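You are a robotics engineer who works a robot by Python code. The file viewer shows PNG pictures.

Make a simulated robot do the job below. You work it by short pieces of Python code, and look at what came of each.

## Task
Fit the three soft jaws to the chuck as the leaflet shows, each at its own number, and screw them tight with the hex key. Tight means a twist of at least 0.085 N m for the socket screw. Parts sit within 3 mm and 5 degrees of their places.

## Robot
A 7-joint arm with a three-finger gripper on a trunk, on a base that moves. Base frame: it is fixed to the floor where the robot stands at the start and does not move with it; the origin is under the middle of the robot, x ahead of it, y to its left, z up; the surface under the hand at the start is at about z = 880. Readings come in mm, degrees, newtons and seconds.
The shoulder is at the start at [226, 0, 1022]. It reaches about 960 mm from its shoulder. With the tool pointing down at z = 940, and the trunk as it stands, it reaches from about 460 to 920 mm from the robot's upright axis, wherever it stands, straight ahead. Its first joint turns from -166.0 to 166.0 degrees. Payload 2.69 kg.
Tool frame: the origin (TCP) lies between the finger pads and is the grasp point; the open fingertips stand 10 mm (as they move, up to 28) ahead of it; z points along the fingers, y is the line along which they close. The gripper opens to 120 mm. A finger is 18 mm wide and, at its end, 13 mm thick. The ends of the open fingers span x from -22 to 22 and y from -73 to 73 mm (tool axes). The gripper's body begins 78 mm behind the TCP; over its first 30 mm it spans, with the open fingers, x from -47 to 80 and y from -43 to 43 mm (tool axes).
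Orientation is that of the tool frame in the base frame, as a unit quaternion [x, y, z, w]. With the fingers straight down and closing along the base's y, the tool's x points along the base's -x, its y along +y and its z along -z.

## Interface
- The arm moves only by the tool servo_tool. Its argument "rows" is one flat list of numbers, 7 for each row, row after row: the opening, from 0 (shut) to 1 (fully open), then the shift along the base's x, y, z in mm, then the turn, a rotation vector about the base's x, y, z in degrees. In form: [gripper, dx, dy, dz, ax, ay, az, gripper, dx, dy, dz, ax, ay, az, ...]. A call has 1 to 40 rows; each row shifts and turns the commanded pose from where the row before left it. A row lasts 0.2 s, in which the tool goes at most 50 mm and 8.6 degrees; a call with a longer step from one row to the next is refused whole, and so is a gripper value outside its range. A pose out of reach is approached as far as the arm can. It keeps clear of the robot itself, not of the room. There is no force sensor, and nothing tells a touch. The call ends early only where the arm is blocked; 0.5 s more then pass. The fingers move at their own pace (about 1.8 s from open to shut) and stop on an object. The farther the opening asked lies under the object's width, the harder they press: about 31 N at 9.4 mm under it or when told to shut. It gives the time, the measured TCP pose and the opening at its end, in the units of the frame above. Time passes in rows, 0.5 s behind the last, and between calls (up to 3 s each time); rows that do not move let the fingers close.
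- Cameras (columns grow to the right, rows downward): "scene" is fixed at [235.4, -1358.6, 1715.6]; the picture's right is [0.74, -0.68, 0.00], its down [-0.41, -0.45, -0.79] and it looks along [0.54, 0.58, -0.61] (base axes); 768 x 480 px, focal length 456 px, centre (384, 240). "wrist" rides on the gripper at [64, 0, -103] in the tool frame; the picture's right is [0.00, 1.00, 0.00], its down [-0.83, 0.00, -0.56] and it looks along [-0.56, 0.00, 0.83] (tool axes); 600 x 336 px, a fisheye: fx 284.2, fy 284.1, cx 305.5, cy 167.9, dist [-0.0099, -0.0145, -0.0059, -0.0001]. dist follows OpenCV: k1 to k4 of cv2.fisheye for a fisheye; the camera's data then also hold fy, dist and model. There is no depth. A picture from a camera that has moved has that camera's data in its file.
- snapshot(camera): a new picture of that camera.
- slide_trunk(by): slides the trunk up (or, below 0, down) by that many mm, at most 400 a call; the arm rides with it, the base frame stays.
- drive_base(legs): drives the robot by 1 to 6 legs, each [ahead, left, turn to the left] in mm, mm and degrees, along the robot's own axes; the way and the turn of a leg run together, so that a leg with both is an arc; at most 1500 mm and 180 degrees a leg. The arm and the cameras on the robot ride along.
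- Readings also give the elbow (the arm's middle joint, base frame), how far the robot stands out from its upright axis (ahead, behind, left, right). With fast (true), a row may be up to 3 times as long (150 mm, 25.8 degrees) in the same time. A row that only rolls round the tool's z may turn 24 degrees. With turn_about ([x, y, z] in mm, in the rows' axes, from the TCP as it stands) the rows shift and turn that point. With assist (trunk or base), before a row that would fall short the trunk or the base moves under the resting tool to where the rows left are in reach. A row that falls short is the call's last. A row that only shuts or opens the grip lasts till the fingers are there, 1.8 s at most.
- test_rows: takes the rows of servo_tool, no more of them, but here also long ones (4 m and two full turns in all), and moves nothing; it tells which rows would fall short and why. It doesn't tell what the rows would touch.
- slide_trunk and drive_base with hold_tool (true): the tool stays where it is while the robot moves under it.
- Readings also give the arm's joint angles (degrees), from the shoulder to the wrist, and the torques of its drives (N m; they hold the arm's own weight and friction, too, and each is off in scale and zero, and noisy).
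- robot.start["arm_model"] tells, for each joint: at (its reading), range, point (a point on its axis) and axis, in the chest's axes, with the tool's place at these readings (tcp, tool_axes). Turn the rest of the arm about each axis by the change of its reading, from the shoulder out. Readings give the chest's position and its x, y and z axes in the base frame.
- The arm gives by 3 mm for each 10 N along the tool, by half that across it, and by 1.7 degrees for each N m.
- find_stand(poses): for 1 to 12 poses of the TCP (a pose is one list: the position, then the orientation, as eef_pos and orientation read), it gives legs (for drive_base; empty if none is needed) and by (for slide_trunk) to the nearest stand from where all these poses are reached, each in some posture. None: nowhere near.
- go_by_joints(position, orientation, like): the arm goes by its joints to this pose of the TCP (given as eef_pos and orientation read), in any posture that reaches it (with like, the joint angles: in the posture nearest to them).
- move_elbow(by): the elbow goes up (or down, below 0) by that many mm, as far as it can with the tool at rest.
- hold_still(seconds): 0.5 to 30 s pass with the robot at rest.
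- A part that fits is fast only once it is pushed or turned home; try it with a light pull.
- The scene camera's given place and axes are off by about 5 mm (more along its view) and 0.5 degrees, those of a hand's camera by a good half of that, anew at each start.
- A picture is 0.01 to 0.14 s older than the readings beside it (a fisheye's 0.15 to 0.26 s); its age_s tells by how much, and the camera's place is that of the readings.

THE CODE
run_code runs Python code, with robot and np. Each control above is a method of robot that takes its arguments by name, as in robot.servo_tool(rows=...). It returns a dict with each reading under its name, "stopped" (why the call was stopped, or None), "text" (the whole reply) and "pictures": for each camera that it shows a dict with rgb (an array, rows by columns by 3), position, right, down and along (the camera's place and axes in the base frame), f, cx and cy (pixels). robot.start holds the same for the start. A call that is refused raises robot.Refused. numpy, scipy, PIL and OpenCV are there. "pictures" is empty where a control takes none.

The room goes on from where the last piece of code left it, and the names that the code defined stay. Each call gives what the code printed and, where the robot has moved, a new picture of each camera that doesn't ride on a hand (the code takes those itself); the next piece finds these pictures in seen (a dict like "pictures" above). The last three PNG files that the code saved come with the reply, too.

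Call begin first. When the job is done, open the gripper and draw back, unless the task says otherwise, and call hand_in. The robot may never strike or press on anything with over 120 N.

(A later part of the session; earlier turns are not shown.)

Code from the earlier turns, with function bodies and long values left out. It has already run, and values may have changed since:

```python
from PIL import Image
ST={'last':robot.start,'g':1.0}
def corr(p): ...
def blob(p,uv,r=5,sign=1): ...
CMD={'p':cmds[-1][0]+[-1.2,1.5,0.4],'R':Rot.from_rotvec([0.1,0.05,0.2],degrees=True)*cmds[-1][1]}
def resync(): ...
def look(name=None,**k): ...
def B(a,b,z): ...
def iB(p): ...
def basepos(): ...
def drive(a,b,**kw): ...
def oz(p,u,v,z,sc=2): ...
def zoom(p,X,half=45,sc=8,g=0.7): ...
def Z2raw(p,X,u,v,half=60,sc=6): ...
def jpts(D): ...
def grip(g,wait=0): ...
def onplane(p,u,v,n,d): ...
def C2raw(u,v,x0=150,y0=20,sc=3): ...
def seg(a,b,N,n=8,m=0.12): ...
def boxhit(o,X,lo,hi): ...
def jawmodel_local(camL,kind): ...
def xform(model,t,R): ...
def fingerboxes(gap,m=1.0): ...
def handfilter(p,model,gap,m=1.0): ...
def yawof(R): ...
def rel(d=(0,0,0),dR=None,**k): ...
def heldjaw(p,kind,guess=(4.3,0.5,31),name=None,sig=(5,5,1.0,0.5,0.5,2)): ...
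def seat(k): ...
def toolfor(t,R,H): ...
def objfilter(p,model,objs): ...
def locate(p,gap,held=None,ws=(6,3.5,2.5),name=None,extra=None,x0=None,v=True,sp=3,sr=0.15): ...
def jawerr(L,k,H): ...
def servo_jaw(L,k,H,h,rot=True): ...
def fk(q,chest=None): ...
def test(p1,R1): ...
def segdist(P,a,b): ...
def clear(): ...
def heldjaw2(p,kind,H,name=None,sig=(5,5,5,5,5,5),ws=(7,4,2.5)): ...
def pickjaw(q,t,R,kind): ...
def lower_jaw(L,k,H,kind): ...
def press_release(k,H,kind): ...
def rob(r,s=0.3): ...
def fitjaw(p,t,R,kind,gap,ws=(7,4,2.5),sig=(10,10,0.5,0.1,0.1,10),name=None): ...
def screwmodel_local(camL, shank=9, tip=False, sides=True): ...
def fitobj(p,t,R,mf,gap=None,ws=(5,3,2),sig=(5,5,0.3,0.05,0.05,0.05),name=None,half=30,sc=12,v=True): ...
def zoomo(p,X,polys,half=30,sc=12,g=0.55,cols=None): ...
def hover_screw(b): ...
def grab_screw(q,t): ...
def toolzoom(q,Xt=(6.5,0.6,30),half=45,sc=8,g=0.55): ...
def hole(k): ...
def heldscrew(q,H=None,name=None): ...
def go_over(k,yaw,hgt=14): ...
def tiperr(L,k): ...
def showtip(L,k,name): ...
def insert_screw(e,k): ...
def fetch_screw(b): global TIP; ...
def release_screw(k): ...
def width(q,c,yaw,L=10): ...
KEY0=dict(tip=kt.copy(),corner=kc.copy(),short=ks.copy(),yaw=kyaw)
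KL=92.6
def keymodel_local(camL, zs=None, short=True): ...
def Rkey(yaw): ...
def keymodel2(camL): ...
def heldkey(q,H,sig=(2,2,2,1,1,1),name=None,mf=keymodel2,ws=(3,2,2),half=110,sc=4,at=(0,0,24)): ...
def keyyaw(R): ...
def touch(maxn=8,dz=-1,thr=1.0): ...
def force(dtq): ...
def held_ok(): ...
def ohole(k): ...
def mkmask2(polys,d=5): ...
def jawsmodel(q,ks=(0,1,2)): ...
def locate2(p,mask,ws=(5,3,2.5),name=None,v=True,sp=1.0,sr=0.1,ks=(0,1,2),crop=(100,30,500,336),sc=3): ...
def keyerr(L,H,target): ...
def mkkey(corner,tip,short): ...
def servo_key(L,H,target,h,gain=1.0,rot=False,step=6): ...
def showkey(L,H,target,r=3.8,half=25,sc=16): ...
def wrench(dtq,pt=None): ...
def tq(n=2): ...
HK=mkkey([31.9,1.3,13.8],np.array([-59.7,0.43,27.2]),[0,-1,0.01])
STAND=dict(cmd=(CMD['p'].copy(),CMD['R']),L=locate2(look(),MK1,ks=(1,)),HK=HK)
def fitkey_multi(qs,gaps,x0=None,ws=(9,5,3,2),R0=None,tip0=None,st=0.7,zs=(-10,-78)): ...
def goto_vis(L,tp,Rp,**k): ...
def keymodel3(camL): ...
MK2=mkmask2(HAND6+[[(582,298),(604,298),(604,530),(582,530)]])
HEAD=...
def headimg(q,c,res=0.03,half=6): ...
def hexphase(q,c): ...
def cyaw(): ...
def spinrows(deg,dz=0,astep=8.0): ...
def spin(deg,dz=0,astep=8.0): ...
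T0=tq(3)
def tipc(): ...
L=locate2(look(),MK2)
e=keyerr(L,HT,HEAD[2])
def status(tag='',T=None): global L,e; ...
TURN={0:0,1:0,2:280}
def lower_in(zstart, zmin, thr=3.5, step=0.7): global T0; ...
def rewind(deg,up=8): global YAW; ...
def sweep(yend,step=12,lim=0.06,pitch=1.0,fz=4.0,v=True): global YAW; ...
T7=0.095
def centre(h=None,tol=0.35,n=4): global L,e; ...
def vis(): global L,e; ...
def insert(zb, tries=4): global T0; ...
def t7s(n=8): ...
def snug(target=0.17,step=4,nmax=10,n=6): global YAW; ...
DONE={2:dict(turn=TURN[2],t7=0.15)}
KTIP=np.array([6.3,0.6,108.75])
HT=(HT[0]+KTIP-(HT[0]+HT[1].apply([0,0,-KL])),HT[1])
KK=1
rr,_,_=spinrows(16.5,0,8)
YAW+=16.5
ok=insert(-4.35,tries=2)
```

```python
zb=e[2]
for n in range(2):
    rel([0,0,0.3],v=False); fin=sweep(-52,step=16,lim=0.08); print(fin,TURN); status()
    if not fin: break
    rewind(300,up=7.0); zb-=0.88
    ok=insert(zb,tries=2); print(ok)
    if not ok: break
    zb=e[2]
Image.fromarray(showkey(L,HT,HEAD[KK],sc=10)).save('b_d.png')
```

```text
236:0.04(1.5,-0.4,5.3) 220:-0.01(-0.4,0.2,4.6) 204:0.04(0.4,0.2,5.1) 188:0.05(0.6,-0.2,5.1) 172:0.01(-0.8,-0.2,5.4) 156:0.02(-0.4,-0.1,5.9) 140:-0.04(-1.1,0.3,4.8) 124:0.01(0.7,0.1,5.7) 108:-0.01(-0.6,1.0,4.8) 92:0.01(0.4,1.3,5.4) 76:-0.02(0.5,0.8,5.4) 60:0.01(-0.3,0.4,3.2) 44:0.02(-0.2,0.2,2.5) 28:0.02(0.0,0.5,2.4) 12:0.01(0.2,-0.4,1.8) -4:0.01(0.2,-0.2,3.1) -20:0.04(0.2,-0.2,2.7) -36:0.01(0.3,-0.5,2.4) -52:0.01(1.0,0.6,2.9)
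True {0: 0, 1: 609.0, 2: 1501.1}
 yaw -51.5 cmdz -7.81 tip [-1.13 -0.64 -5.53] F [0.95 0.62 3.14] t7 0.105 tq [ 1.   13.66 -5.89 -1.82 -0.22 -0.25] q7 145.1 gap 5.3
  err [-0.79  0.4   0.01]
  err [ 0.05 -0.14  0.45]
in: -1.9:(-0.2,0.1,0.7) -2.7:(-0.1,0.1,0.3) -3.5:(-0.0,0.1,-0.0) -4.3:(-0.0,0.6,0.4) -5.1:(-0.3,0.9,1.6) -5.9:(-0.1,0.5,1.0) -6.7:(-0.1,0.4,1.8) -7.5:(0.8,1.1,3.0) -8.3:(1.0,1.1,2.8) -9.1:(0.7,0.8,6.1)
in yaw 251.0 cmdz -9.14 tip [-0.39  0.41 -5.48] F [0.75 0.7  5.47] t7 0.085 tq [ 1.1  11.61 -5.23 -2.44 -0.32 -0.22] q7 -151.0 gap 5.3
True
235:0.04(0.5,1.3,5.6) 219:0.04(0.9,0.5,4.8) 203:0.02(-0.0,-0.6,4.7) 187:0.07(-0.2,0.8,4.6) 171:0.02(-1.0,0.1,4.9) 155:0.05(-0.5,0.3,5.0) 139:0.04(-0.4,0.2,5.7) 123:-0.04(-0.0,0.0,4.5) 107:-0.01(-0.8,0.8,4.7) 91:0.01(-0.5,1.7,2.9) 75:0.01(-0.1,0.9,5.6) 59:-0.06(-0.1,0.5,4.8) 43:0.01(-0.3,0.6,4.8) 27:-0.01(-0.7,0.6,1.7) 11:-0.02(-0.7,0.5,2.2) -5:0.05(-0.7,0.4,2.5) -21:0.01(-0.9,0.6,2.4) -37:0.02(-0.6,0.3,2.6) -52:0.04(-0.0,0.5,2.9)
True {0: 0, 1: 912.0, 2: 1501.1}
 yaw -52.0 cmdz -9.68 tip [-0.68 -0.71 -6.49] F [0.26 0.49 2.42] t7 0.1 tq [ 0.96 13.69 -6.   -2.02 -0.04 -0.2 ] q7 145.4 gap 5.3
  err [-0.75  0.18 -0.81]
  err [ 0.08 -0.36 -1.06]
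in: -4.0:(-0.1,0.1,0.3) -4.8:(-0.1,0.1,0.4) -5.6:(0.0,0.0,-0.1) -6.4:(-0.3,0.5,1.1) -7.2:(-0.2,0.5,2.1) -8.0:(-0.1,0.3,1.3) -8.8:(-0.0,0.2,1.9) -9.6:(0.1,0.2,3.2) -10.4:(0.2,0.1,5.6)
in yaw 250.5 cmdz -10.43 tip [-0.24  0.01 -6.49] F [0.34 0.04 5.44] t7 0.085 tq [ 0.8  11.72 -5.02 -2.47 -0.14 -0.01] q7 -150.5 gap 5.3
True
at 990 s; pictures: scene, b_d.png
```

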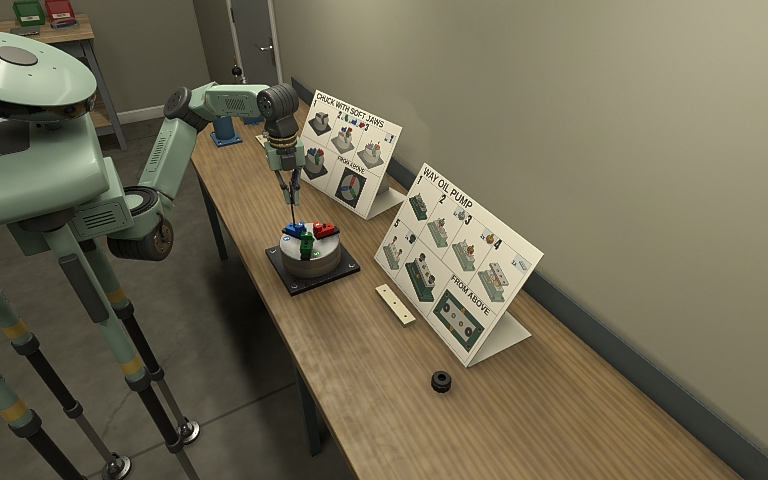

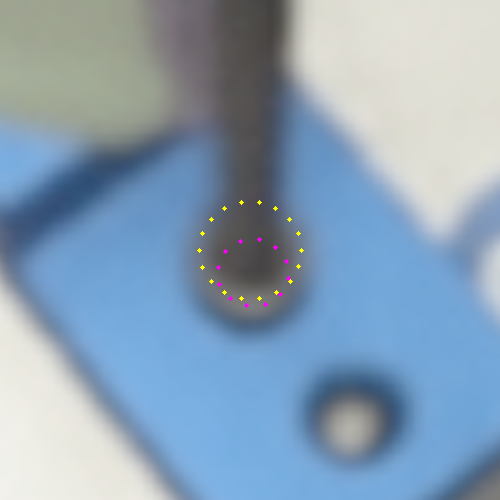

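```python
zb=e[2]
rel([0,0,0.3],v=False); fin=sweep(-54,step=10,lim=0.075); print(fin,TURN); status()
if fin:
    rewind(300,up=7.0); zb-=0.95
    ok=insert(zb,tries=2); print(ok)
    if ok:
        rel([0,0,0.3],v=False); fin=sweep(-10,step=8,lim=0.07); print(fin,TURN); status()
Image.fromarray(showkey(L,HT,HEAD[KK],sc=10)).save('b_e.png')
```

```text
240:0.04(-0.2,-0.2,2.6) 230:0.04(-0.6,0.1,5.7) 220:0.02(-0.5,0.0,5.3) 210:-0.02(-0.9,-0.3,5.2) 200:0.02(-0.1,0.1,4.2) 190:0.02(-0.1,0.0,2.5) 180:0.01(-1.4,-0.2,4.8) 170:0.04(-1.3,0.7,5.3) 160:-0.04(-0.8,0.4,5.3) 150:0.02(-1.9,0.5,3.3) 140:0.01(-0.4,1.1,2.9) 130:-0.01(-1.1,0.1,2.4) 120:-0.04(-0.7,1.7,3.1) 110:0.01(-1.1,0.8,3.9) 100:-0.01(-0.0,1.0,3.0) 90:-0.01(-0.8,-0.6,3.3) 80:-0.04(0.1,-0.1,3.3) 70:0.01(-0.7,-0.0,3.9) 60:-0.04(-0.2,0.5,3.2) 50:0.05(-0.1,-0.2,3.0) 40:0.01(-0.6,0.4,2.9) 30:0.01(-1.5,-0.1,3.0) 20:0.01(-0.4,-0.1,2.9) 10:0.01(-1.3,0.1,3.4) 0:-0.02(-1.1,1.0,2.7) -10:0.04(-0.7,0.5,3.4) -20:-0.01(-0.6,0.7,3.0) -30:0.02(-1.1,0.9,2.8) -40:0.04(-0.5,0.6,0.1) -50:0.01(-0.8,0.8,1.5) -54:0.02(0.4,1.2,1.3)
True {0: 0, 1: 1216.5, 2: 1501.1}
 yaw -54.0 cmdz -10.98 tip [-0.31 -0.5  -7.57] F [0.08 1.38 2.04] t7 0.1 tq [ 1.25 14.06 -6.16 -1.9   0.04 -0.53] q7 146.8 gap 5.3
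  err [-0.12 -0.26 -1.08]
  err [-0.21 -0.36 -2.53]
in: -6.1:(-0.1,0.0,0.6) -6.9:(-0.1,-0.0,0.0) -7.7:(0.0,0.1,-0.2) -8.5:(0.0,0.4,0.8) -9.3:(-0.2,0.3,1.0) -10.1:(-0.0,0.1,0.0) -10.9:(0.0,0.2,1.5) -11.7:(-0.0,0.0,3.5)
in yaw 248.5 cmdz -11.73 tip [-0.15 -0.12 -7.4 ] F [ 0.06 -0.02  3.09] t7 0.105 tq [ 0.64 12.34 -5.83 -2.84 -0.05 -0.01] q7 -149.8 gap 5.3
True
TWIST 0.07999999999999999
240:0.02(-0.2,-0.2,2.5) 232:0.04(-0.4,0.2,2.5) 224:0.04(-0.3,-0.4,3.2) 216:-0.01(-0.3,0.0,2.1) 208:0.05(-0.1,0.2,2.9) 200:0.04(0.1,0.2,2.5) 192:0.04(-0.2,0.3,3.1) 184:-0.01(-1.0,0.1,2.9) 176:0.02(-1.1,-0.5,3.2) 168:-0.01(-0.0,0.2,3.1) 160:0.01(-0.9,0.6,3.0) 152:0.07(-0.5,0.9,4.1) 144:0.05(-1.0,1.1,3.5) 136:0.01(-0.6,0.9,3.5) 128:0.01(-0.1,-0.3,2.8) 120:0.05(-0.2,1.1,3.5) 112:0.01(-0.7,0.7,4.2) 104:0.01(-0.2,1.4,3.2) 96:0.01(0.7,0.0,2.8) 88:0.07(-0.4,1.0,3.2) 80:0.01(-0.2,0.9,3.0) 72:0.01(0.2,0.6,3.6) 64:0.02(-0.6,-1.3,3.6) 56:-0.07(-0.1,0.4,4.0) 48:0.02(-0.2,0.5,3.5) 40:0.02(-0.0,0.4,4.1) 32:0.02(-0.5,0.6,3.4) 24:0.08(0.1,0.1,3.3) 16:0.05(-0.7,0.9,3.4) 8:0.11(-0.1,0.1,4.2) 0:0.11(-0.3,0.5,3.6)
False {0: 0, 1: 1464.5, 2: 1501.1}
 yaw 0.5 cmdz -12.12 tip [-0.58 -1.52 -7.5 ] F [-0.36  0.4   3.23] t7 0.125 tq [ 0.84 13.78 -5.88 -1.79  0.18 -0.18] q7 94.0 gap 5.3
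at 1065 s; pictures: scene, b_e.png
```

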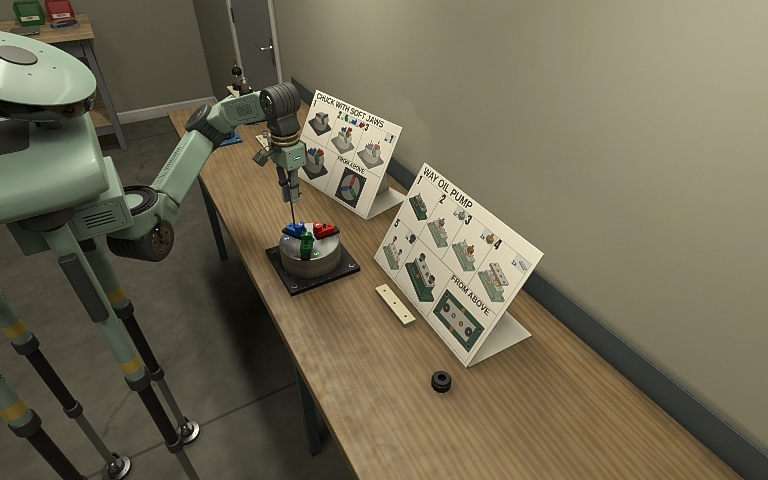

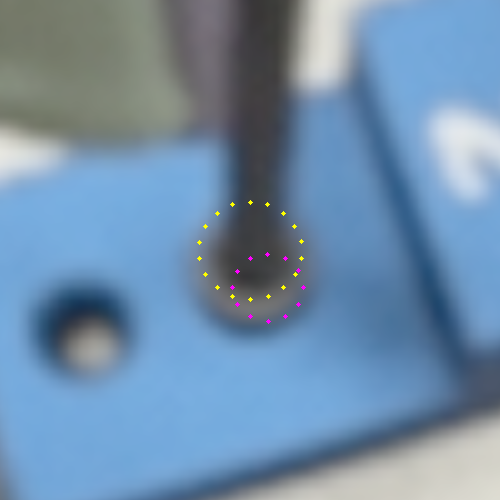

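```python
print(snug(target=0.145,nmax=13,n=4)); print(TURN); status()
```

```text
yaw -3.5 meas -4.5 first 0.05 t7 [0.08 0.06 0.06 0.05] mean 0.062 gap 5.3
yaw -7.5 meas -8.5 first 0.15 t7 [0.11 0.11 0.08 0.05] mean 0.088 gap 5.3
yaw -11.5 meas -12.4 first 0.08 t7 [0.12 0.1  0.08 0.05] mean 0.085 gap 5.3
yaw -15.5 meas -16.2 first 0.11 t7 [0.14 0.08 0.06 0.11] mean 0.098 gap 5.3
yaw -19.5 meas -20.1 first 0.19 t7 [0.1 0.1 0.1 0.1] mean 0.095 gap 5.3
yaw -23.5 meas -24.2 first 0.14 t7 [0.12 0.11 0.11 0.11] mean 0.11 gap 5.3
yaw -27.5 meas -28.4 first 0.19 t7 [0.16 0.12 0.12 0.12] mean 0.132 gap 5.3
yaw -31.5 meas -32.4 first 0.15 t7 [0.16 0.05 0.04 0.05] mean 0.073 gap 5.3
yaw -35.5 meas -36.4 first 0.2 t7 [0.19 0.16 0.12 0.08] mean 0.135 gap 5.3
yaw -39.5 meas -40.1 first 0.2 t7 [0.16 0.16 0.14 0.18] mean 0.16 gap 5.3
True
{0: 0, 1: 1504.5, 2: 1501.1}
 yaw -39.5 cmdz -12.12 tip [-0.59 -0.96 -8.13] F [-0.41  1.05  2.63] t7 0.275 tq [ 1.32 13.88 -6.17 -2.    0.17 -0.42] q7 134.3 gap 5.3
at 1093 s; pictures: scene
```

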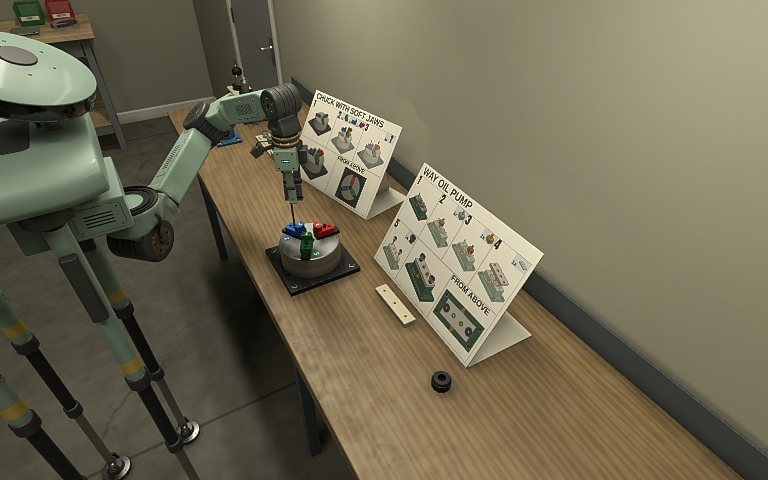

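```python
spin(2.0); YAW+=2.0
rel([0,0,8],step=2,v=False); held_ok(); rel([0,0,32],step=6,v=False); held_ok()
a=t7s(6); print('t7 free',a.mean()-T7); DONE[1]=dict(turn=TURN[1],t7=0.16)
rel(HEAD[0]-HEAD[1],step=12,v=False); held_ok(); KK=0
spin(204-YAW,0,astep=8.4); YAW=204; held_ok()
vis(); print(iB(e))
rel([-e[0],-e[1],8-e[2]],step=6,v=False)
vis(); print(iB(e),ST['last']['joint angles']); z0=CMD['p'][2]-e[2]
ok=insert(-2.8,tries=1); print(ok)
Image.fromarray(showkey(L,HT,HEAD[KK])).save('r_a.png')
```

```text
t7 free -0.010000000000000023
[ 0.77  0.32 31.11]
[-0.21 -0.05  7.81] [-38.7, 120.9, 68.1, 94.7, 56.0, 106.2, -101.0]
  err [-0.2  -0.05  7.97]
  err [-0.12 -0.19  2.14]
in: 1.2:(-0.2,0.1,0.2) 0.4:(-0.1,0.0,-0.4) -0.4:(-0.2,0.1,0.3) -1.2:(0.1,0.1,-0.1) -2.0:(0.0,0.2,-0.0) -2.8:(0.1,0.4,0.3) -3.6:(0.1,0.3,-0.0) -4.4:(0.0,0.2,-0.4) -5.2:(0.1,0.2,2.1) -6.0:(0.2,0.2,5.6)
in yaw 204 cmdz -5.96 tip [-0.1   0.12 -4.01] F [0.3  0.09 4.92] t7 0.095 tq [ 0.84 13.8  -5.72 -1.91 -0.17 -0.01] q7 -101.4 gap 5.3
True
at 1123 s; pictures: scene, r_a.png
```

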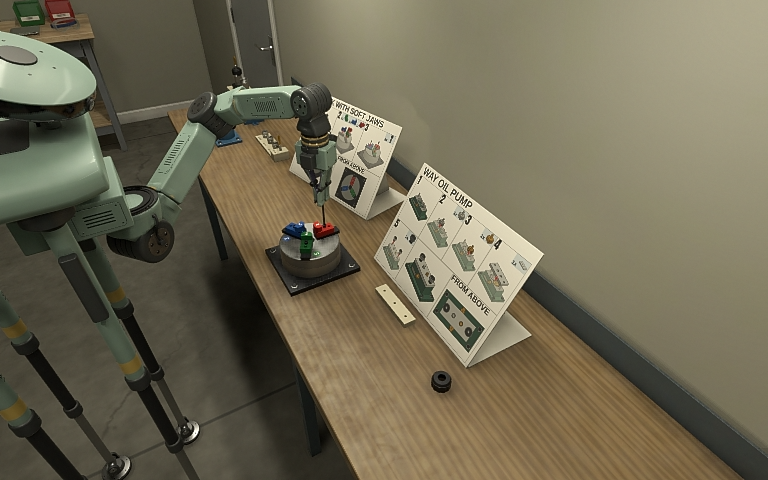

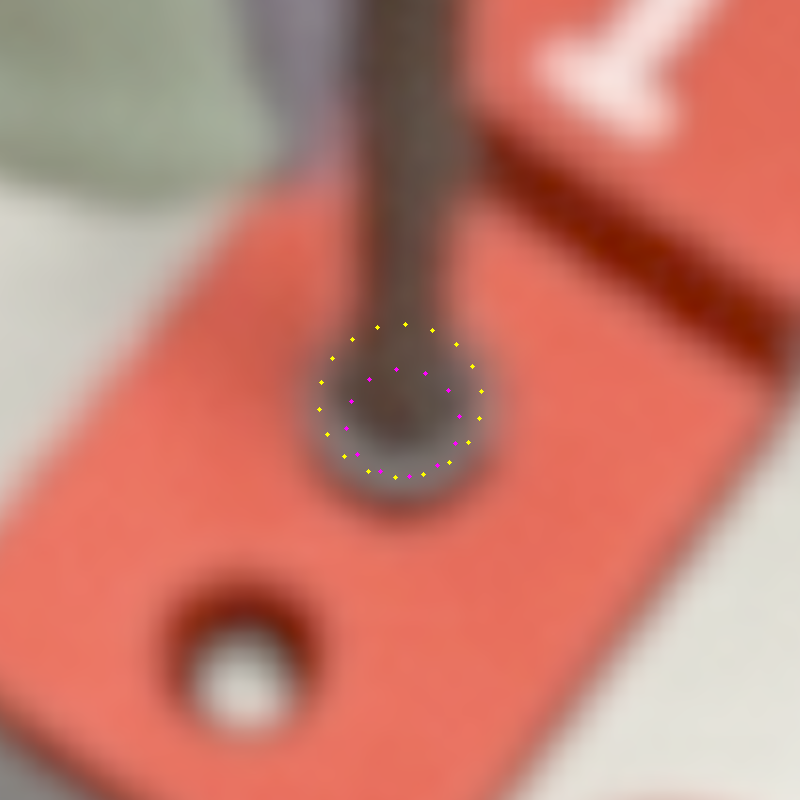

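```python
zb=e[2]+0.6
for n in range(2):
    y0=YAW
    rel([0,0,0.3],v=False); fin=sweep(-54,step=16,lim=0.08); print(fin,TURN); status()
    if not fin: break
    rewind(300,up=7.0); zb-=0.95*(y0+54)/302
    ok=insert(zb,tries=2); print(ok)
    if not ok: break
    zb=e[2]
Image.fromarray(showkey(L,HT,HEAD[KK],sc=10)).save('r_b.png')
```

```text
188:-0.01(-0.3,0.1,2.5) 172:-0.01(-0.6,-0.2,2.7) 156:0.05(-0.1,1.0,3.2) 140:0.05(-0.4,0.4,2.5) 124:-0.02(-0.5,0.2,3.0) 108:0.01(-0.2,1.2,2.6) 92:0.05(-0.0,1.0,2.2) 76:-0.01(-0.4,1.0,2.1) 60:0.01(1.2,1.8,1.9) 44:0.05(0.7,0.2,2.3) 28:0.05(-0.2,0.6,1.9) 12:-0.01(0.4,0.8,2.0) -4:0.05(-0.5,0.3,2.3) -20:0.04(-0.6,0.5,2.2) -36:-0.04(0.1,1.1,2.1) -52:0.04(0.0,1.4,1.8) -54:0.01(-0.5,0.7,1.7)
True {0: 258, 1: 1504.5, 2: 1501.1}
 yaw -54 cmdz -6.38 tip [-1.22 -0.24 -4.28] F [-0.32  0.84  1.72] t7 0.115 tq [ 0.99 16.08 -6.58 -1.01  0.12 -0.36] q7 151.7 gap 5.3
  err [-0.75 -0.62  1.82]
  err [0.05 0.58 0.96]
  err [-0.36 -0.33  0.86]
in: -1.4:(-0.0,0.0,0.4) -2.2:(0.1,-0.0,-0.1) -3.0:(0.1,0.3,0.1) -3.8:(0.2,0.9,2.2) -4.6:(-0.0,1.1,0.5) -5.4:(-0.1,0.8,0.8) -6.2:(0.0,0.5,0.6) -7.0:(0.7,1.2,3.0) -7.8:(0.4,0.7,5.5)
in yaw 248.5 cmdz -7.8 tip [ 0.21  0.12 -4.28] F [0.53 0.59 4.68] t7 0.09 tq [ 0.96 14.03 -5.91 -2.16 -0.24 -0.18] q7 -145.2 gap 5.3
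True
232:-0.01(0.8,1.4,3.8) 216:0.01(0.4,0.8,3.2) 200:-0.04(-0.7,0.4,3.5) 184:-0.01(-0.6,0.6,4.4) 168:-0.01(-0.4,0.4,3.8) 152:-0.02(-0.6,0.7,2.5) 136:0.01(-1.2,1.2,4.9) 120:-0.04(0.6,0.2,5.1) 104:0.04(-0.9,1.5,4.9) 88:0.04(-0.4,1.4,2.5) 72:-0.02(0.2,0.8,1.8) 56:0.02(0.3,0.8,2.8) 40:-0.02(-0.6,-0.1,1.9) 24:-0.06(-0.8,0.0,2.0) 8:0.01(-0.3,0.3,2.1) -8:0.04(-0.5,1.4,3.0) -24:-0.01(-0.1,0.5,2.6) -40:-0.01(-0.0,1.1,2.9) -54:0.04(0.5,1.4,3.0)
True {0: 560.5, 1: 1504.5, 2: 1501.1}
 yaw -54.0 cmdz -8.34 tip [-1.03 -0.76 -5.34] F [-0.09  1.49  2.68] t7 0.105 tq [ 1.19 15.77 -6.53 -1.06  0.07 -0.57] q7 152.3 gap 5.3
  err [-0.2  -0.56  0.09]
  err [-0.4  -0.09  0.41]
in: -2.5:(-0.0,0.1,0.3) -3.3:(0.0,0.0,0.2) -4.1:(-0.0,0.1,0.2) -4.9:(0.0,0.2,0.4) -5.7:(0.1,0.1,0.0) -6.5:(0.1,0.2,0.5) -7.3:(0.0,0.1,0.5) -8.1:(0.1,0.0,-0.1) -8.9:(-0.0,0.2,3.2) -9.7:(0.2,-0.0,5.7)
in yaw 248.5 cmdz -9.65 tip [-0.28 -0.01 -5.28] F [ 0.31 -0.12  5.24] t7 0.09 tq [ 0.6  13.89 -5.71 -1.9  -0.12  0.04] q7 -145.6 gap 5.3
True
at 1205 s; pictures: scene, r_b.png
```

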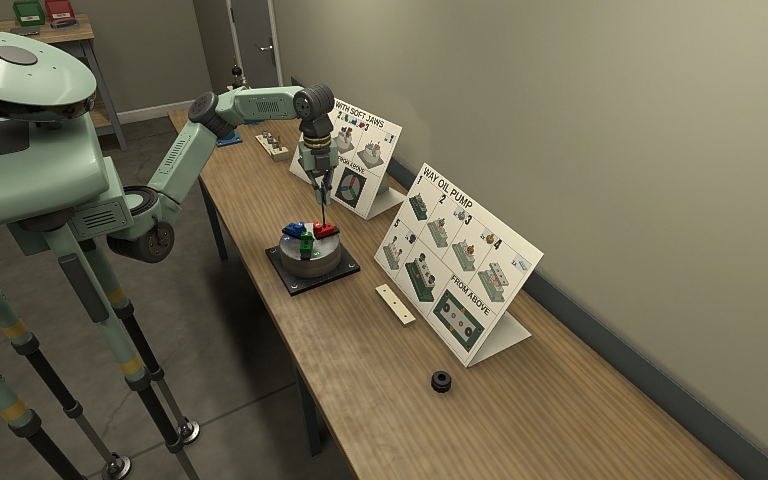

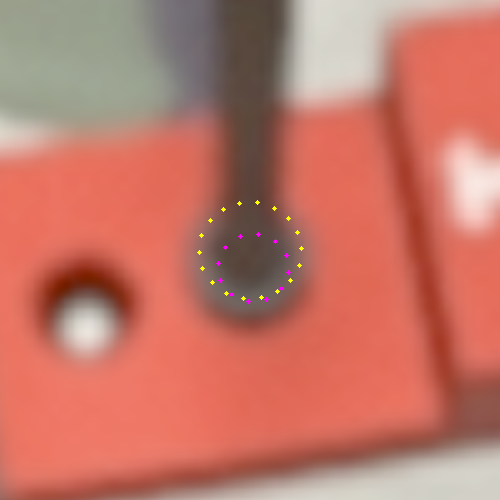

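```python
zb=e[2]
for n in range(2):
    y0=YAW
    rel([0,0,0.3],v=False); fin=sweep(-54,step=14,lim=0.08); print(fin,TURN); status()
    if not fin: break
    rewind(300,up=7.0); zb-=0.95*(y0+54)/302
    ok=insert(zb,tries=2); print(ok)
    if not ok: break
    zb=e[2]
Image.fromarray(showkey(L,HT,HEAD[KK],sc=10)).save('r_c.png')
```

```text
234:0.01(0.2,0.1,4.8) 220:-0.01(-0.2,-0.8,4.3) 206:-0.04(-0.6,-0.7,4.9) 192:-0.02(-0.2,-0.3,5.0) 178:0.01(-0.2,-0.2,4.4) 164:0.02(-0.7,0.8,4.7) 150:-0.04(-0.8,0.5,4.9) 136:0.05(-1.0,0.9,4.7) 122:-0.01(-0.3,0.5,4.5) 108:0.01(-0.6,0.8,2.9) 94:0.01(0.2,0.7,3.3) 80:0.02(-0.3,1.3,2.4) 66:0.01(-0.0,0.8,2.8) 52:0.02(0.2,0.6,2.4) 38:0.02(0.1,0.8,5.3) 24:0.05(0.6,0.1,2.9) 10:0.04(0.4,-0.3,2.5) -4:0.01(1.1,0.2,3.3) -18:0.01(-0.4,0.7,1.9) -32:-0.01(-0.5,0.3,2.6) -46:-0.04(0.3,0.2,2.6) -54:0.01(0.2,0.1,2.6)
True {0: 863.0, 1: 1504.5, 2: 1501.1}
 yaw -54.0 cmdz -10.19 tip [-0.91  0.22 -6.25] F [0.39 0.22 1.96] t7 0.085 tq [ 0.89 16.19 -6.51 -0.86 -0.04 -0.11] q7 152.0 gap 5.3
  err [-0.5  -0.05 -0.31]
  err [-0.43  0.09 -1.08]
in: -4.9:(-0.1,0.1,0.5) -5.7:(0.2,0.3,0.6) -6.5:(0.4,0.3,0.6) -7.3:(0.4,0.5,0.0) -8.1:(0.5,0.5,-0.2) -8.9:(0.3,0.3,0.5) -9.7:(0.1,0.2,3.0) -10.5:(0.9,0.7,5.9)
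in yaw 248.5 cmdz -10.52 tip [-0.24  0.76 -6.16] F [0.84 0.27 5.37] t7 0.065 tq [ 0.95 13.88 -5.89 -1.75 -0.34 -0.04] q7 -145.5 gap 5.3
True
234:0.05(0.9,1.0,3.1) 220:0.01(1.1,-0.2,3.1) 206:-0.01(0.4,0.3,2.6) 192:0.02(0.6,0.2,2.6) 178:-0.01(0.5,0.4,2.4) 164:-0.01(0.2,0.2,3.3) 150:-0.06(-0.4,0.9,3.2) 136:0.04(-0.1,-0.0,3.3) 122:-0.01(-1.0,0.9,3.0) 108:0.05(-0.6,1.0,3.2) 94:0.01(0.2,0.6,2.7) 80:0.02(-0.5,0.6,2.8) 66:0.02(0.7,0.3,2.8) 52:0.04(0.1,0.2,2.6) 38:-0.02(-1.1,0.9,-0.3) 24:0.01(-0.5,0.4,2.0) 10:-0.04(-0.5,-0.2,-0.5) -4:0.04(0.8,0.0,-0.5) -18:0.04(-1.5,0.1,-1.0) -32:0.02(0.3,0.1,-0.9) -46:0.05(-0.0,-0.1,-1.1) -54:0.05(0.4,0.2,-0.9)
True {0: 1165.5, 1: 1504.5, 2: 1501.1}
 yaw -54.0 cmdz -11.06 tip [-0.7  -0.15 -7.11] F [ 0.76  0.58 -1.24] t7 0.075 tq [ 1.03 17.3  -7.62 -1.23 -0.2  -0.2 ] q7 152.3 gap 5.3
  err [-0.37 -0.18 -0.17]
  err [ 0.12  0.79 -2.29]
  err [-0.41 -0.23 -1.85]
in: -6.6:(-0.1,0.1,0.4) -7.4:(-0.0,0.1,0.7) -8.2:(0.1,0.1,0.1) -9.0:(0.3,0.4,0.5) -9.8:(0.4,0.4,-0.1) -10.6:(0.3,0.3,0.3) -11.4:(0.2,0.2,2.2) -12.2:(0.2,0.1,3.0) -13.0:(0.3,0.1,5.7)
in yaw 248.5 cmdz -13.03 tip [-0.18  0.42 -7.07] F [0.38 0.03 5.  ] t7 0.105 tq [ 0.82 13.75 -5.8  -2.04 -0.17  0.02] q7 -144.4 gap 5.3
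True
at 1293 s; pictures: scene, r_c.png
```

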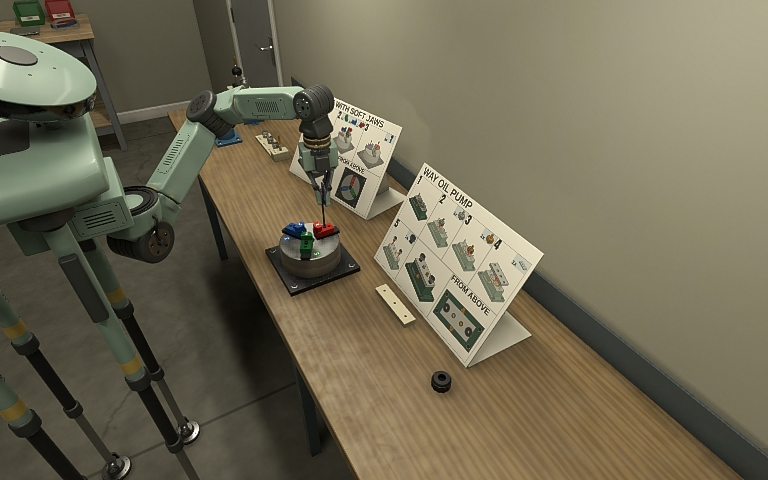

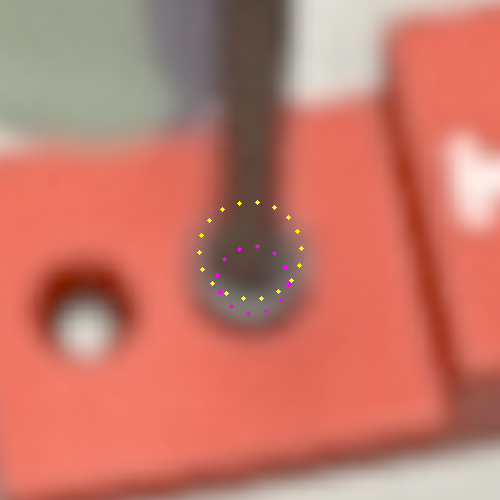

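```python
zb=e[2]
rel([0,0,0.2],v=False); fin=sweep(66,step=10,lim=0.075); print(fin,TURN); status()
if fin:
    rewind(180,up=7.0); zb-=0.55
    ok=insert(zb,tries=2); print(ok)
    if ok:
        rel([0,0,0.2],v=False); fin=sweep(100,step=8,lim=0.07); print(fin,TURN); status()
Image.fromarray(showkey(L,HT,HEAD[KK],sc=10)).save('r_d.png')
```

```text
238:0.05(0.8,1.1,5.1) 228:-0.02(0.5,1.0,5.0) 218:0.01(1.4,0.1,5.6) 208:-0.04(1.2,0.2,4.8) 198:0.05(0.7,-0.4,4.9) 188:-0.01(0.7,0.7,4.1) 178:-0.01(-0.8,-0.1,4.9) 168:0.01(-0.5,0.8,4.2) 158:0.04(0.0,0.3,5.0) 148:-0.02(-0.2,-0.4,4.4) 138:-0.02(-0.8,0.3,4.3) 128:-0.04(-0.7,0.7,4.8) 118:0.01(-0.4,1.1,5.2) 108:-0.02(-0.4,0.1,4.1) 98:-0.04(0.0,1.0,4.6) 88:0.01(-0.2,1.1,5.1) 78:-0.02(0.0,0.8,1.6) 68:0.01(0.4,0.4,2.7) 66:-0.02(0.7,0.1,2.4)
True {0: 1348.0, 1: 1504.5, 2: 1501.1}
 yaw 66.0 cmdz -13.34 tip [ 0.04 -1.17 -7.83] F [0.65 0.06 2.16] t7 0.1 tq [ 0.74 15.6  -6.61 -1.25 -0.15  0.  ] q7 34.6 gap 5.3
  err [-0.71 -0.74 -2.22]
  err [-0.18  0.22 -2.3 ]
in: -7.5:(-0.1,0.1,0.4) -8.3:(-0.1,-0.0,1.1) -9.1:(-0.1,0.0,3.2) -9.9:(0.1,0.1,5.3)
in yaw 248.5 cmdz -9.95 tip [-0.27  0.13 -4.03] F [0.16 0.01 4.77] t7 0.1 tq [ 0.71 14.33 -5.84 -1.81 -0.1   0.01] q7 -145.6 gap 5.3
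  err [-0.39  0.09 -1.97]
in: -6.7:(-0.1,0.1,0.7) -7.5:(0.1,0.1,-0.1) -8.3:(0.0,0.1,0.2) -9.1:(-0.0,0.2,3.2) -9.9:(0.1,0.1,2.8) -10.7:(0.5,-0.7,5.2)
in yaw 248.5 cmdz -10.75 tip [-0.06 -0.25 -4.05] F [ 0.54 -0.63  5.05] t7 0.09 tq [ 0.58 14.21 -5.68 -1.62 -0.16  0.27] q7 -145.6 gap 5.3
False
at 1332 s; pictures: scene, r_d.png
```

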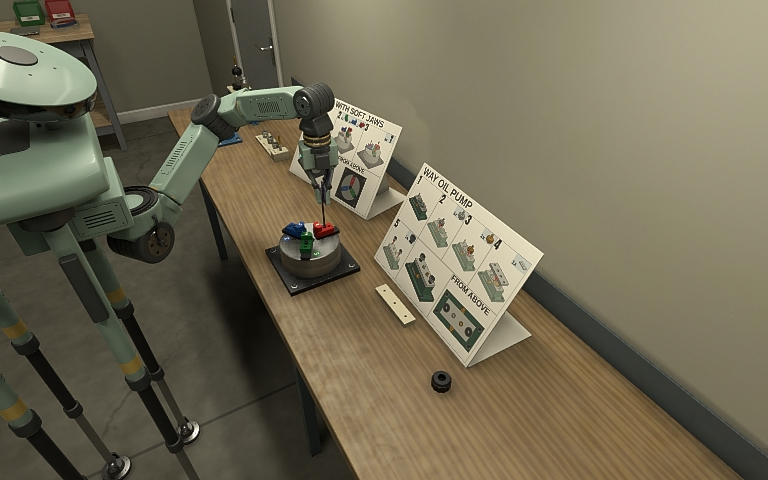

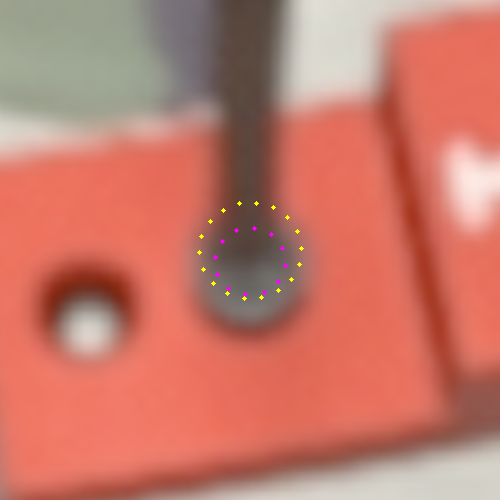

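```python
vis(); print(iB(e))
zc=CMD['p'][2]-z0
lower_in(zc,zc-6,step=0.8,thr=2.5); status('top')
for i in range(14):
    r=spin(-5,0,astep=2.5); YAW-=5; t=(np.array(r['joint torques'])+tq(1))/2; f=wrench(t-T0,tipc()); vis(); print(YAW,f,round(t[6]-T7,2),iB(e))
    if f[2]<1.2: break
Image.fromarray(showkey(L,HT,HEAD[KK],sc=10)).save('r_e.png')
```

```text
[-0.28  0.01 -2.84]
in: -7.5:(0.0,0.0,-0.1) -8.3:(-0.1,0.1,0.6) -9.1:(-0.2,-0.1,2.9)
top yaw 248.5 cmdz -9.15 tip [-0.32 -0.03 -4.01] F [ 0.04 -0.15  2.64] t7 0.1 tq [ 0.69 14.79 -6.62 -2.22 -0.04  0.06] q7 -145.6 gap 5.3
243.5 [0.12 0.96 1.01] 0.02 [ 0.15  0.92 -4.82]
at 1339 s; pictures: scene, r_e.png
```

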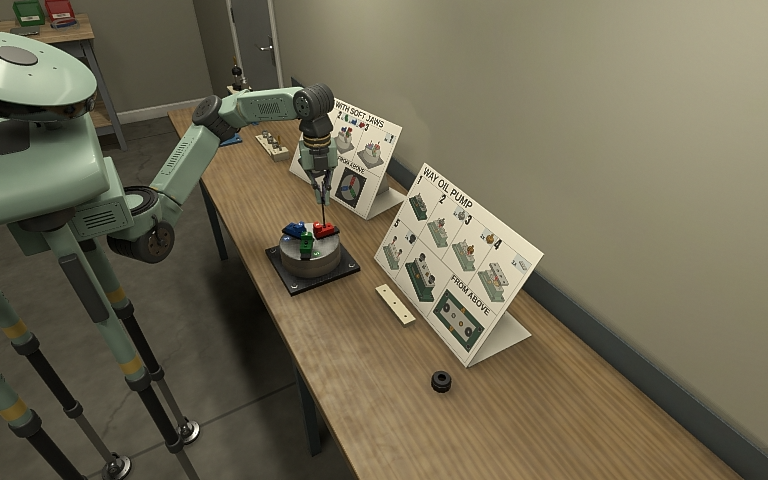

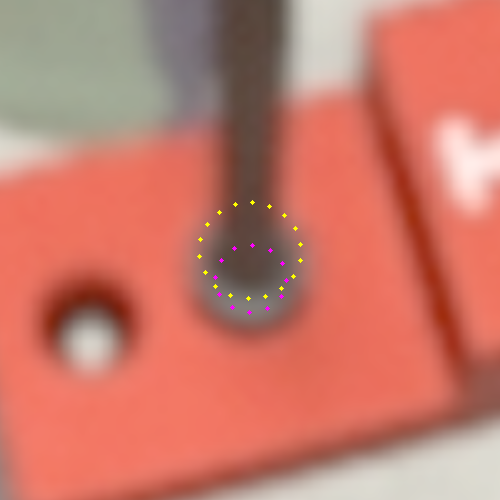

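```python
for i in range(8):
    r=rel([0,0,-0.8],v=False); f=wrench((np.array(r['joint torques'])+tq(1))/2-T0,tipc()); print(f)
    if f[2]>3.8: break
status('in')
if e[2]<-6.8:
    fin=sweep(100,step=8,lim=0.07); print(fin,TURN); status()
Image.fromarray(showkey(L,HT,HEAD[KK],sc=10)).save('r_f.png')
```

```text
[0.3  1.17 2.77]
[0.49 1.   2.59]
[0.35 1.23 3.67]
[0.27 1.06 2.3 ]
[0.31 0.76 3.11]
[0.4  0.54 6.03]
in yaw 243.5 cmdz -13.95 tip [ 0.43  0.84 -7.74] F [0.44 0.42 5.48] t7 0.115 tq [ 0.95 14.03 -5.89 -1.63 -0.22 -0.12] q7 -141.3 gap 5.3
TWIST 0.065
236:0.02(0.9,0.9,5.1) 228:0.01(0.6,0.4,4.4) 220:0.04(0.7,0.7,5.1) 212:0.01(-0.1,0.3,4.8) 204:-0.01(0.4,0.4,4.5) 196:0.02(-0.8,-0.3,4.4) 188:0.02(0.5,0.7,4.8) 180:0.02(-0.3,0.5,5.3) 172:0.07(-0.6,0.8,4.0) 164:0.05(-0.5,0.2,5.4) 156:0.01(-1.0,0.5,4.1) 148:0.04(0.1,-0.3,4.9) 140:0.08(-0.6,1.6,4.7) 132:0.12(-0.6,1.0,4.5)
False {0: 1460.0, 1: 1504.5, 2: 1501.1}
 yaw 131.5 cmdz -14.26 tip [ 0.52 -0.28 -8.48] F [-0.67  1.01  5.34] t7 0.135 tq [ 0.97 14.82 -5.83 -1.27  0.18 -0.36] q7 -32.1 gap 5.3
at 1358 s; pictures: scene, r_f.png
```

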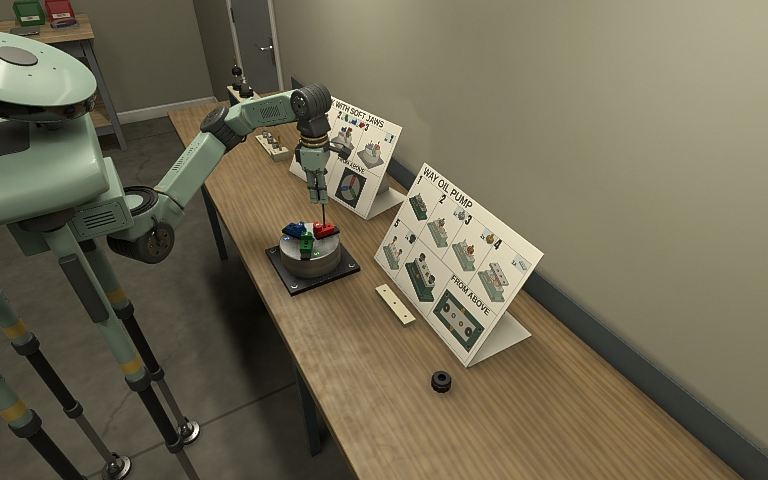

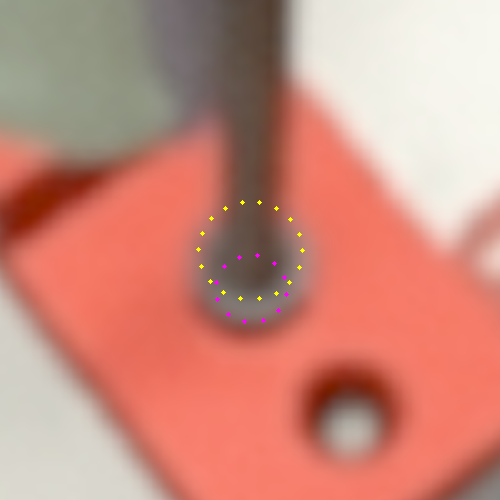

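```python
print(snug(target=0.145,nmax=14,n=4)); print(TURN); status()
```

```text
yaw 127.5 meas 126.0 first 0.04 t7 [0.14 0.08 0.05 0.02] mean 0.07 gap 5.3
yaw 123.5 meas 122.2 first 0.08 t7 [0.14 0.08 0.05 0.11] mean 0.095 gap 5.3
yaw 119.5 meas 118.4 first 0.12 t7 [0.14 0.12 0.12 0.12] mean 0.125 gap 5.3
yaw 115.5 meas 114.2 first 0.19 t7 [0.14 0.12 0.05 0.05] mean 0.09 gap 5.3
yaw 111.5 meas 110.1 first 0.18 t7 [0.16 0.11 0.06 0.05] mean 0.092 gap 5.3
yaw 107.5 meas 106.1 first 0.18 t7 [0.14 0.14 0.12 0.11] mean 0.123 gap 5.3
yaw 103.5 meas 102.2 first 0.15 t7 [0.18 0.12 0.14 0.12] mean 0.14 gap 5.3
yaw 99.5 meas 98.0 first 0.18 t7 [0.12 0.11 0.12 0.12] mean 0.115 gap 5.3
yaw 95.5 meas 94.1 first 0.23 t7 [0.18 0.16 0.12 0.12] mean 0.14 gap 5.3
yaw 91.5 meas 90.2 first 0.19 t7 [0.18 0.14 0.14 0.12] mean 0.142 gap 5.3
yaw 87.5 meas 86.3 first 0.19 t7 [0.19 0.19 0.19 0.14] mean 0.178 gap 5.3
True
{0: 1504.0, 1: 1504.5, 2: 1501.1}
 yaw 87.5 cmdz -14.26 tip [ 0.88 -0.71 -7.96] F [0.39 1.05 4.77] t7 0.26 tq [ 1.3  15.12 -6.05 -0.91 -0.11 -0.32] q7 12.2 gap 5.3
at 1390 s; pictures: scene
```

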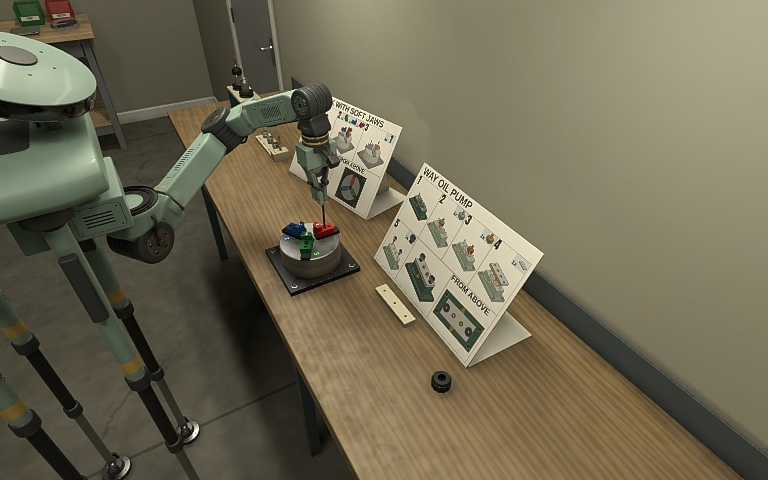

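```python
spin(2.0); YAW+=2.0
rel([0,0,8],step=2,v=False); held_ok(); rel([0,0,40],step=6,v=False); held_ok()
a=t7s(6); print('t7 free',a.mean()-T7); DONE[0]=dict(turn=TURN[0],t7=0.17)
L=locate2(look('r_g.png'),MK2)
h=heldkey(L,HT,sig=(0.7,1,0.5,1,1,1),mf=keymodel3)
print(ST['last']['text'])
print(KEY0, HK, STAND)
```

```text
t7 free -1.3877787807814457e-17
locate dx [ 0.75 -0.4   0.82 -0.07  0.09 -0.02] med 0.25 261
fit dx [-0.59  0.04 -0.1  -0.26 -0.78  0.84] med 0.19 mean 0.15 75
corner [ 5.96  1.29 16.05] axis [  1.63   0.27 -99.99] short [-99.97  -1.97  -1.63] tip [  4.45   1.04 108.64]
clock: 1396.5
eef_pos: [790.9, -520.1, 1137.1]
orientation: [-0.695, 0.719, 0.0, -0.001]
finger_gap: 5.3
joint angles: [-34.9, 115.9, 61.1, 90.0, 61.0, 115.6, 12.4]
joint torques: [0.71, 16.36, -7.16, -1.81, -0.05, 0.0, 0.1]
elbow: [704.2, -213.7, 1203.7]
trunk travel left (down, up): [-606.0, 7.0]
robot x, y, heading: [178.9, -272.7, -10.9]
stands out: [694.0, 306.0, 306.0, 306.0]
chest position: [302.6, -296.5, 1029.5]
chest axes: [[0.9819, -0.1894, 0.0], [0.1894, 0.9819, 0.0], [0.0, 0.0, 1.0]]
{'tip': array([1148.61,  239.28,  882.  ]), 'corner': array([1240.77,  249.98,  882.21]), 'short': array([1235.97,  283.56,  882.  ]), 'yaw': np.float64(6.995565726069979)} (array([31.92,  1.3 , 13.8 ]), Rotation.from_matrix(array([[ 0.01, -0.14,  0.99],
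                            [-1.  , -0.01,  0.01],
                            [ 0.01, -0.99, -0.14]]))) {'cmd': (array([ 725.92, -442.25, 1036.94]), Rotation.from_matrix(array([[ 0.02, -1.  ,  0.07],
                            [-0.14, -0.07, -0.99],
                            [ 0.99,  0.01, -0.14]]))), 'L': {'position': array([ 717.4 , -348.85, 1116.43]), 'right': array([-1.  , -0.08,  0.02]), 'down': array([-0.07,  0.67, -0.74]), 'along': array([ 0.05, -0.74, -0.67]), 'f': 284.2, 'cx': 305.5, 'cy': 167.9, 'fy': 284.1, 'dist': array([-0.01, -0.01, -0.01, -0.  ]), 'model': 'fisheye', 'age_s': 0.2, 'rgb': array([[[0, 0, 0],
        [0, 0, 0],
        [0, 0, 0],
        ...,
        [1, 2, 1],
        [0, 1, 0],
        [0, 0, 0]],

       [[0, 0, 0],
        [0, 0, 0],
        [0, 0, 0],
        ...,
        [0, 0, 0],
        [0, 0, 0],
        [0, 1, 0]],

       [[1, 1, 0],
        [0, 0, 0],
        [0, 0, 0],
        ...,
        [0, 0, 0],
        [0, 1, 1],
        [0, 0, 1]],

       ...,

       [[0, 1, 0],
        [0, 1, 0],
        [0, 0, 0],
        ...,
        [2, 2, 1],
        [1, 1, 0],
        [0, 0, 0]],

       [[0, 1, 0],
        [0, 0, 0],
        [1, 1, 0],
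        ...,
        [2, 2, 1],
        [0, 0, 0],
        [0, 0, 0]],

       [[0, 0, 0],
        [0, 0, 0],
        [0, 0, 0],
        ...,
        [0, 0, 0],
        [0, 0, 0],
        [1, 0, 1]]], shape=(336, 600, 3), dtype=uint8), 'tcp': array([ 725.4, -441.8, 1038. ]), 'quat': array([ 0.56, -0.51,  0.48,  0.45]), 'q': [-89.5, 80.9, 77.4, 132.2, 31.9, 40.1, 53.7], 'gap': 6.1, 'cmd': (array([ 725.92, -442.25, 1036.94]), Rotation.from_matrix(array([[ 0.02, -1.  ,  0.07],
                            [-0.14, -0.07, -0.99],
                            [ 0.99,  0.01, -0.14]]))), 'raw': (array([ 719.2, -348. , 1116. ]), Rotation.from_matrix(array([[-1.  , -0.06,  0.05],
                            [-0.08,  0.66, -0.74],
                            [ 0.01, -0.75, -0.67]]))), 'tq': [0.28, 12.71, -7.75, 1.27, -0.82, -0.95, 0.08], 'tool': (array([ 725.44, -441.41, 1037.61]), Rotation.from_matrix(array([[ 0.02, -1.  ,  0.08],
                            [-0.14, -0.08, -0.99],
                            [ 0.99,  0.01, -0.14]])))}, 'HK': (array([31.92,  1.3 , 13.8 ]), Rotation.from_matrix(array([[ 0.01, -0.14,  0.99],
                            [-1.  , -0.01,  0.01],
                            [ 0.01, -0.99, -0.14]])))}
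at 1396 s; pictures: scene, r_g.png
```

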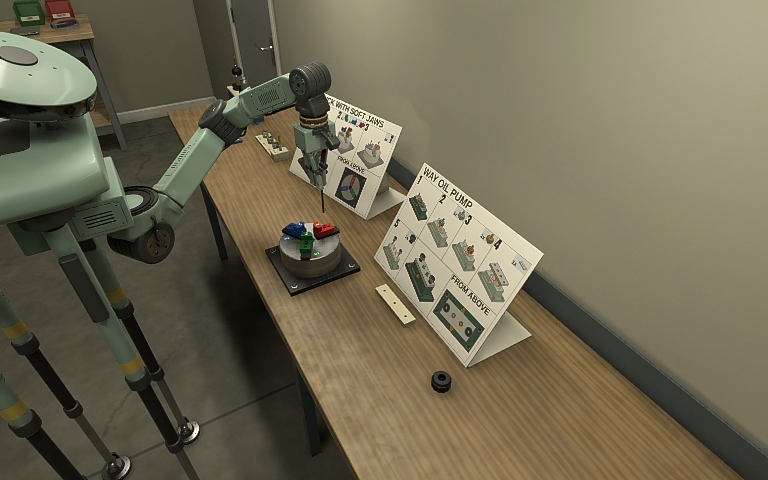

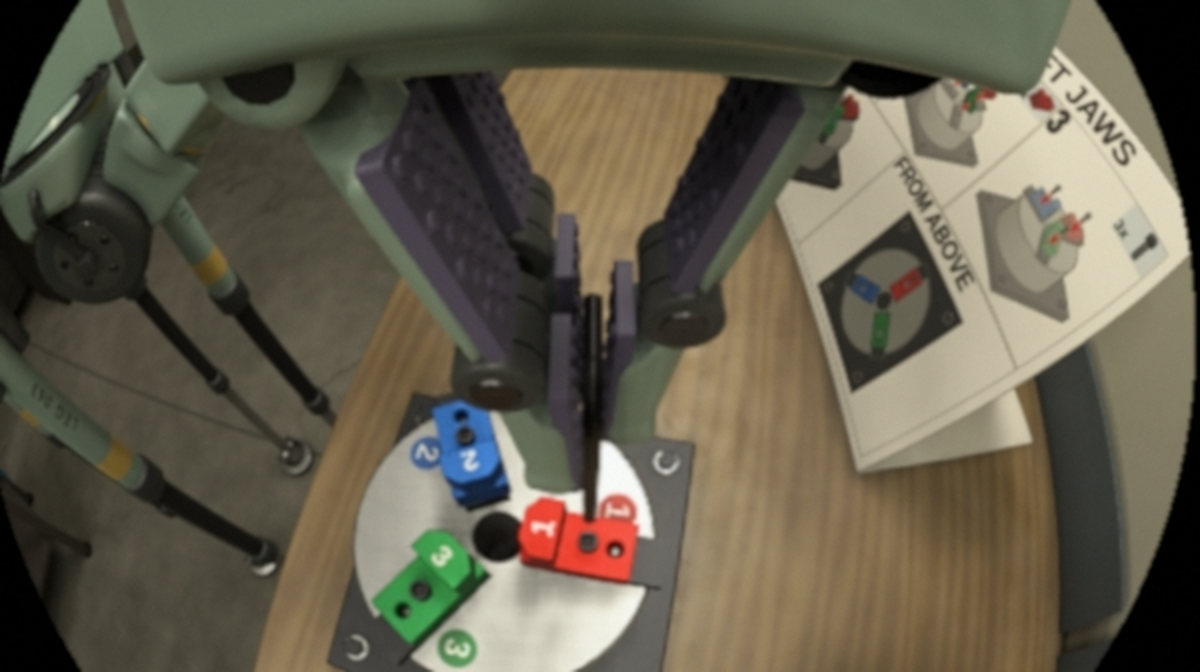

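```python
print(ohole(1),iB(ohole(1)),hole(1))
HEAD[3]=ohole(1).copy(); KK=3
spin(34-YAW); YAW=34
vis(); print(iB(e))
rel([-e[0],-e[1],0],step=12,v=False); vis(); print(iB(e))
rel([-e[0],-e[1],12-e[2]],step=8,v=False); vis(); print(iB(e))
rel([-e[0],-e[1],3-e[2]],step=4,v=False); vis(); print(iB(e)); z0=CMD['p'][2]-e[2]
Image.fromarray(showkey(L,HT,HEAD[3],r=3.4)).save('s_a.png')
```

```text
[ 725.96 -459.54  982.8 ] [ 807.71 -292.93  982.8 ] [ 729.94 -472.07  982.8 ]
[ 76.34 -53.19  47.18]
[ 0.21  0.1  47.85]
[ 0.29 -0.08 11.76]
[-0.01 -0.23  2.84]
at 1405 s; pictures: scene, s_a.png
```

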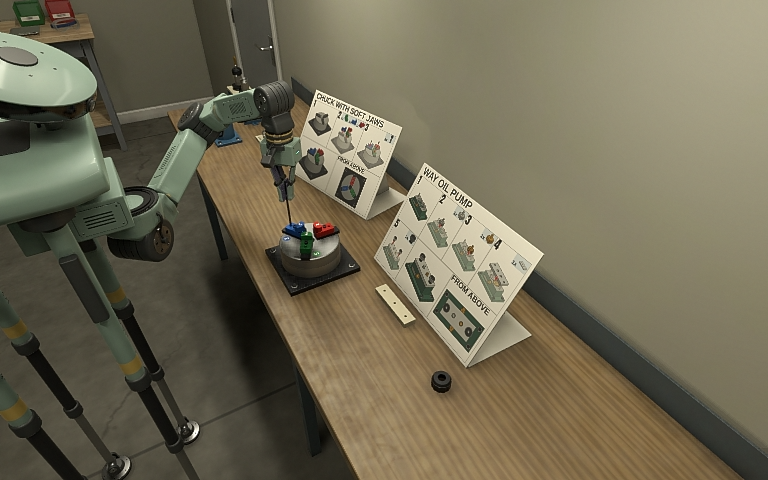

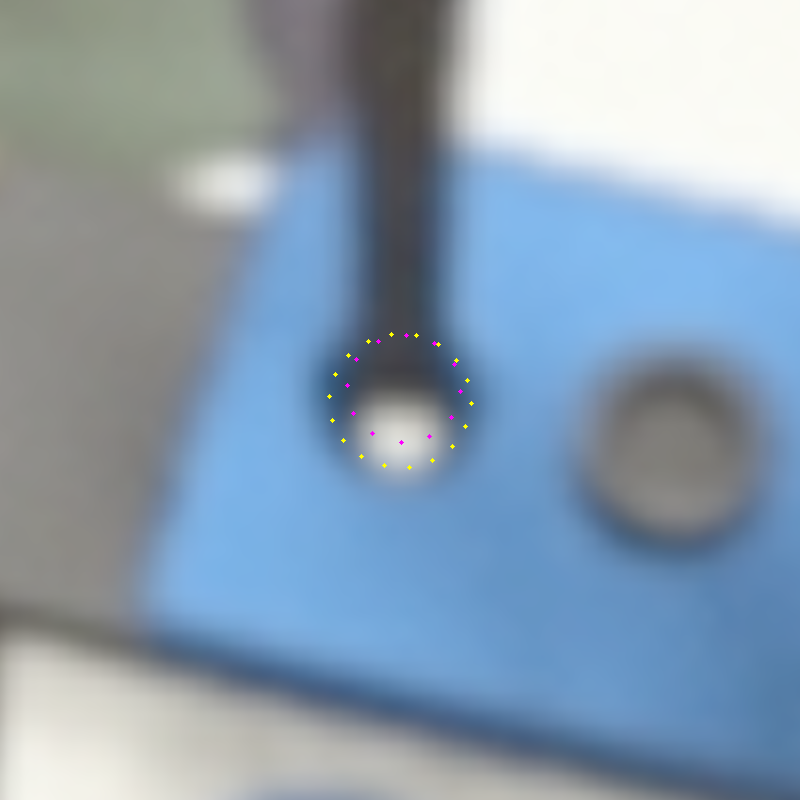

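```python
lower_in(3,-11,thr=2.0,step=1.0); status('in')
Image.fromarray(showkey(L,HT,HEAD[3],r=3.4)).save('s_b.png')
```

```text
in: 1.8:(-0.1,0.1,0.8) 0.8:(-0.1,0.1,0.6) -0.2:(-0.1,0.2,0.8) -1.2:(-0.1,0.2,0.8) -2.2:(0.1,-0.1,0.0) -3.2:(-0.0,0.2,0.6) -4.2:(-0.1,0.1,0.9) -5.2:(-0.1,0.1,0.7) -6.2:(-0.1,0.2,0.5) -7.2:(-0.1,0.2,0.9) -8.2:(0.1,0.1,0.4) -9.2:(-0.0,0.2,0.6) -10.2:(0.0,0.1,3.8)
in yaw 34 cmdz -10.16 tip [-0.29 -0.56 -8.55] F [0.21 0.02 2.98] t7 0.085 tq [ 0.68 13.64 -6.   -2.11 -0.1   0.03] q7 62.2 gap 5.3
at 1419 s; pictures: scene, s_b.png
```

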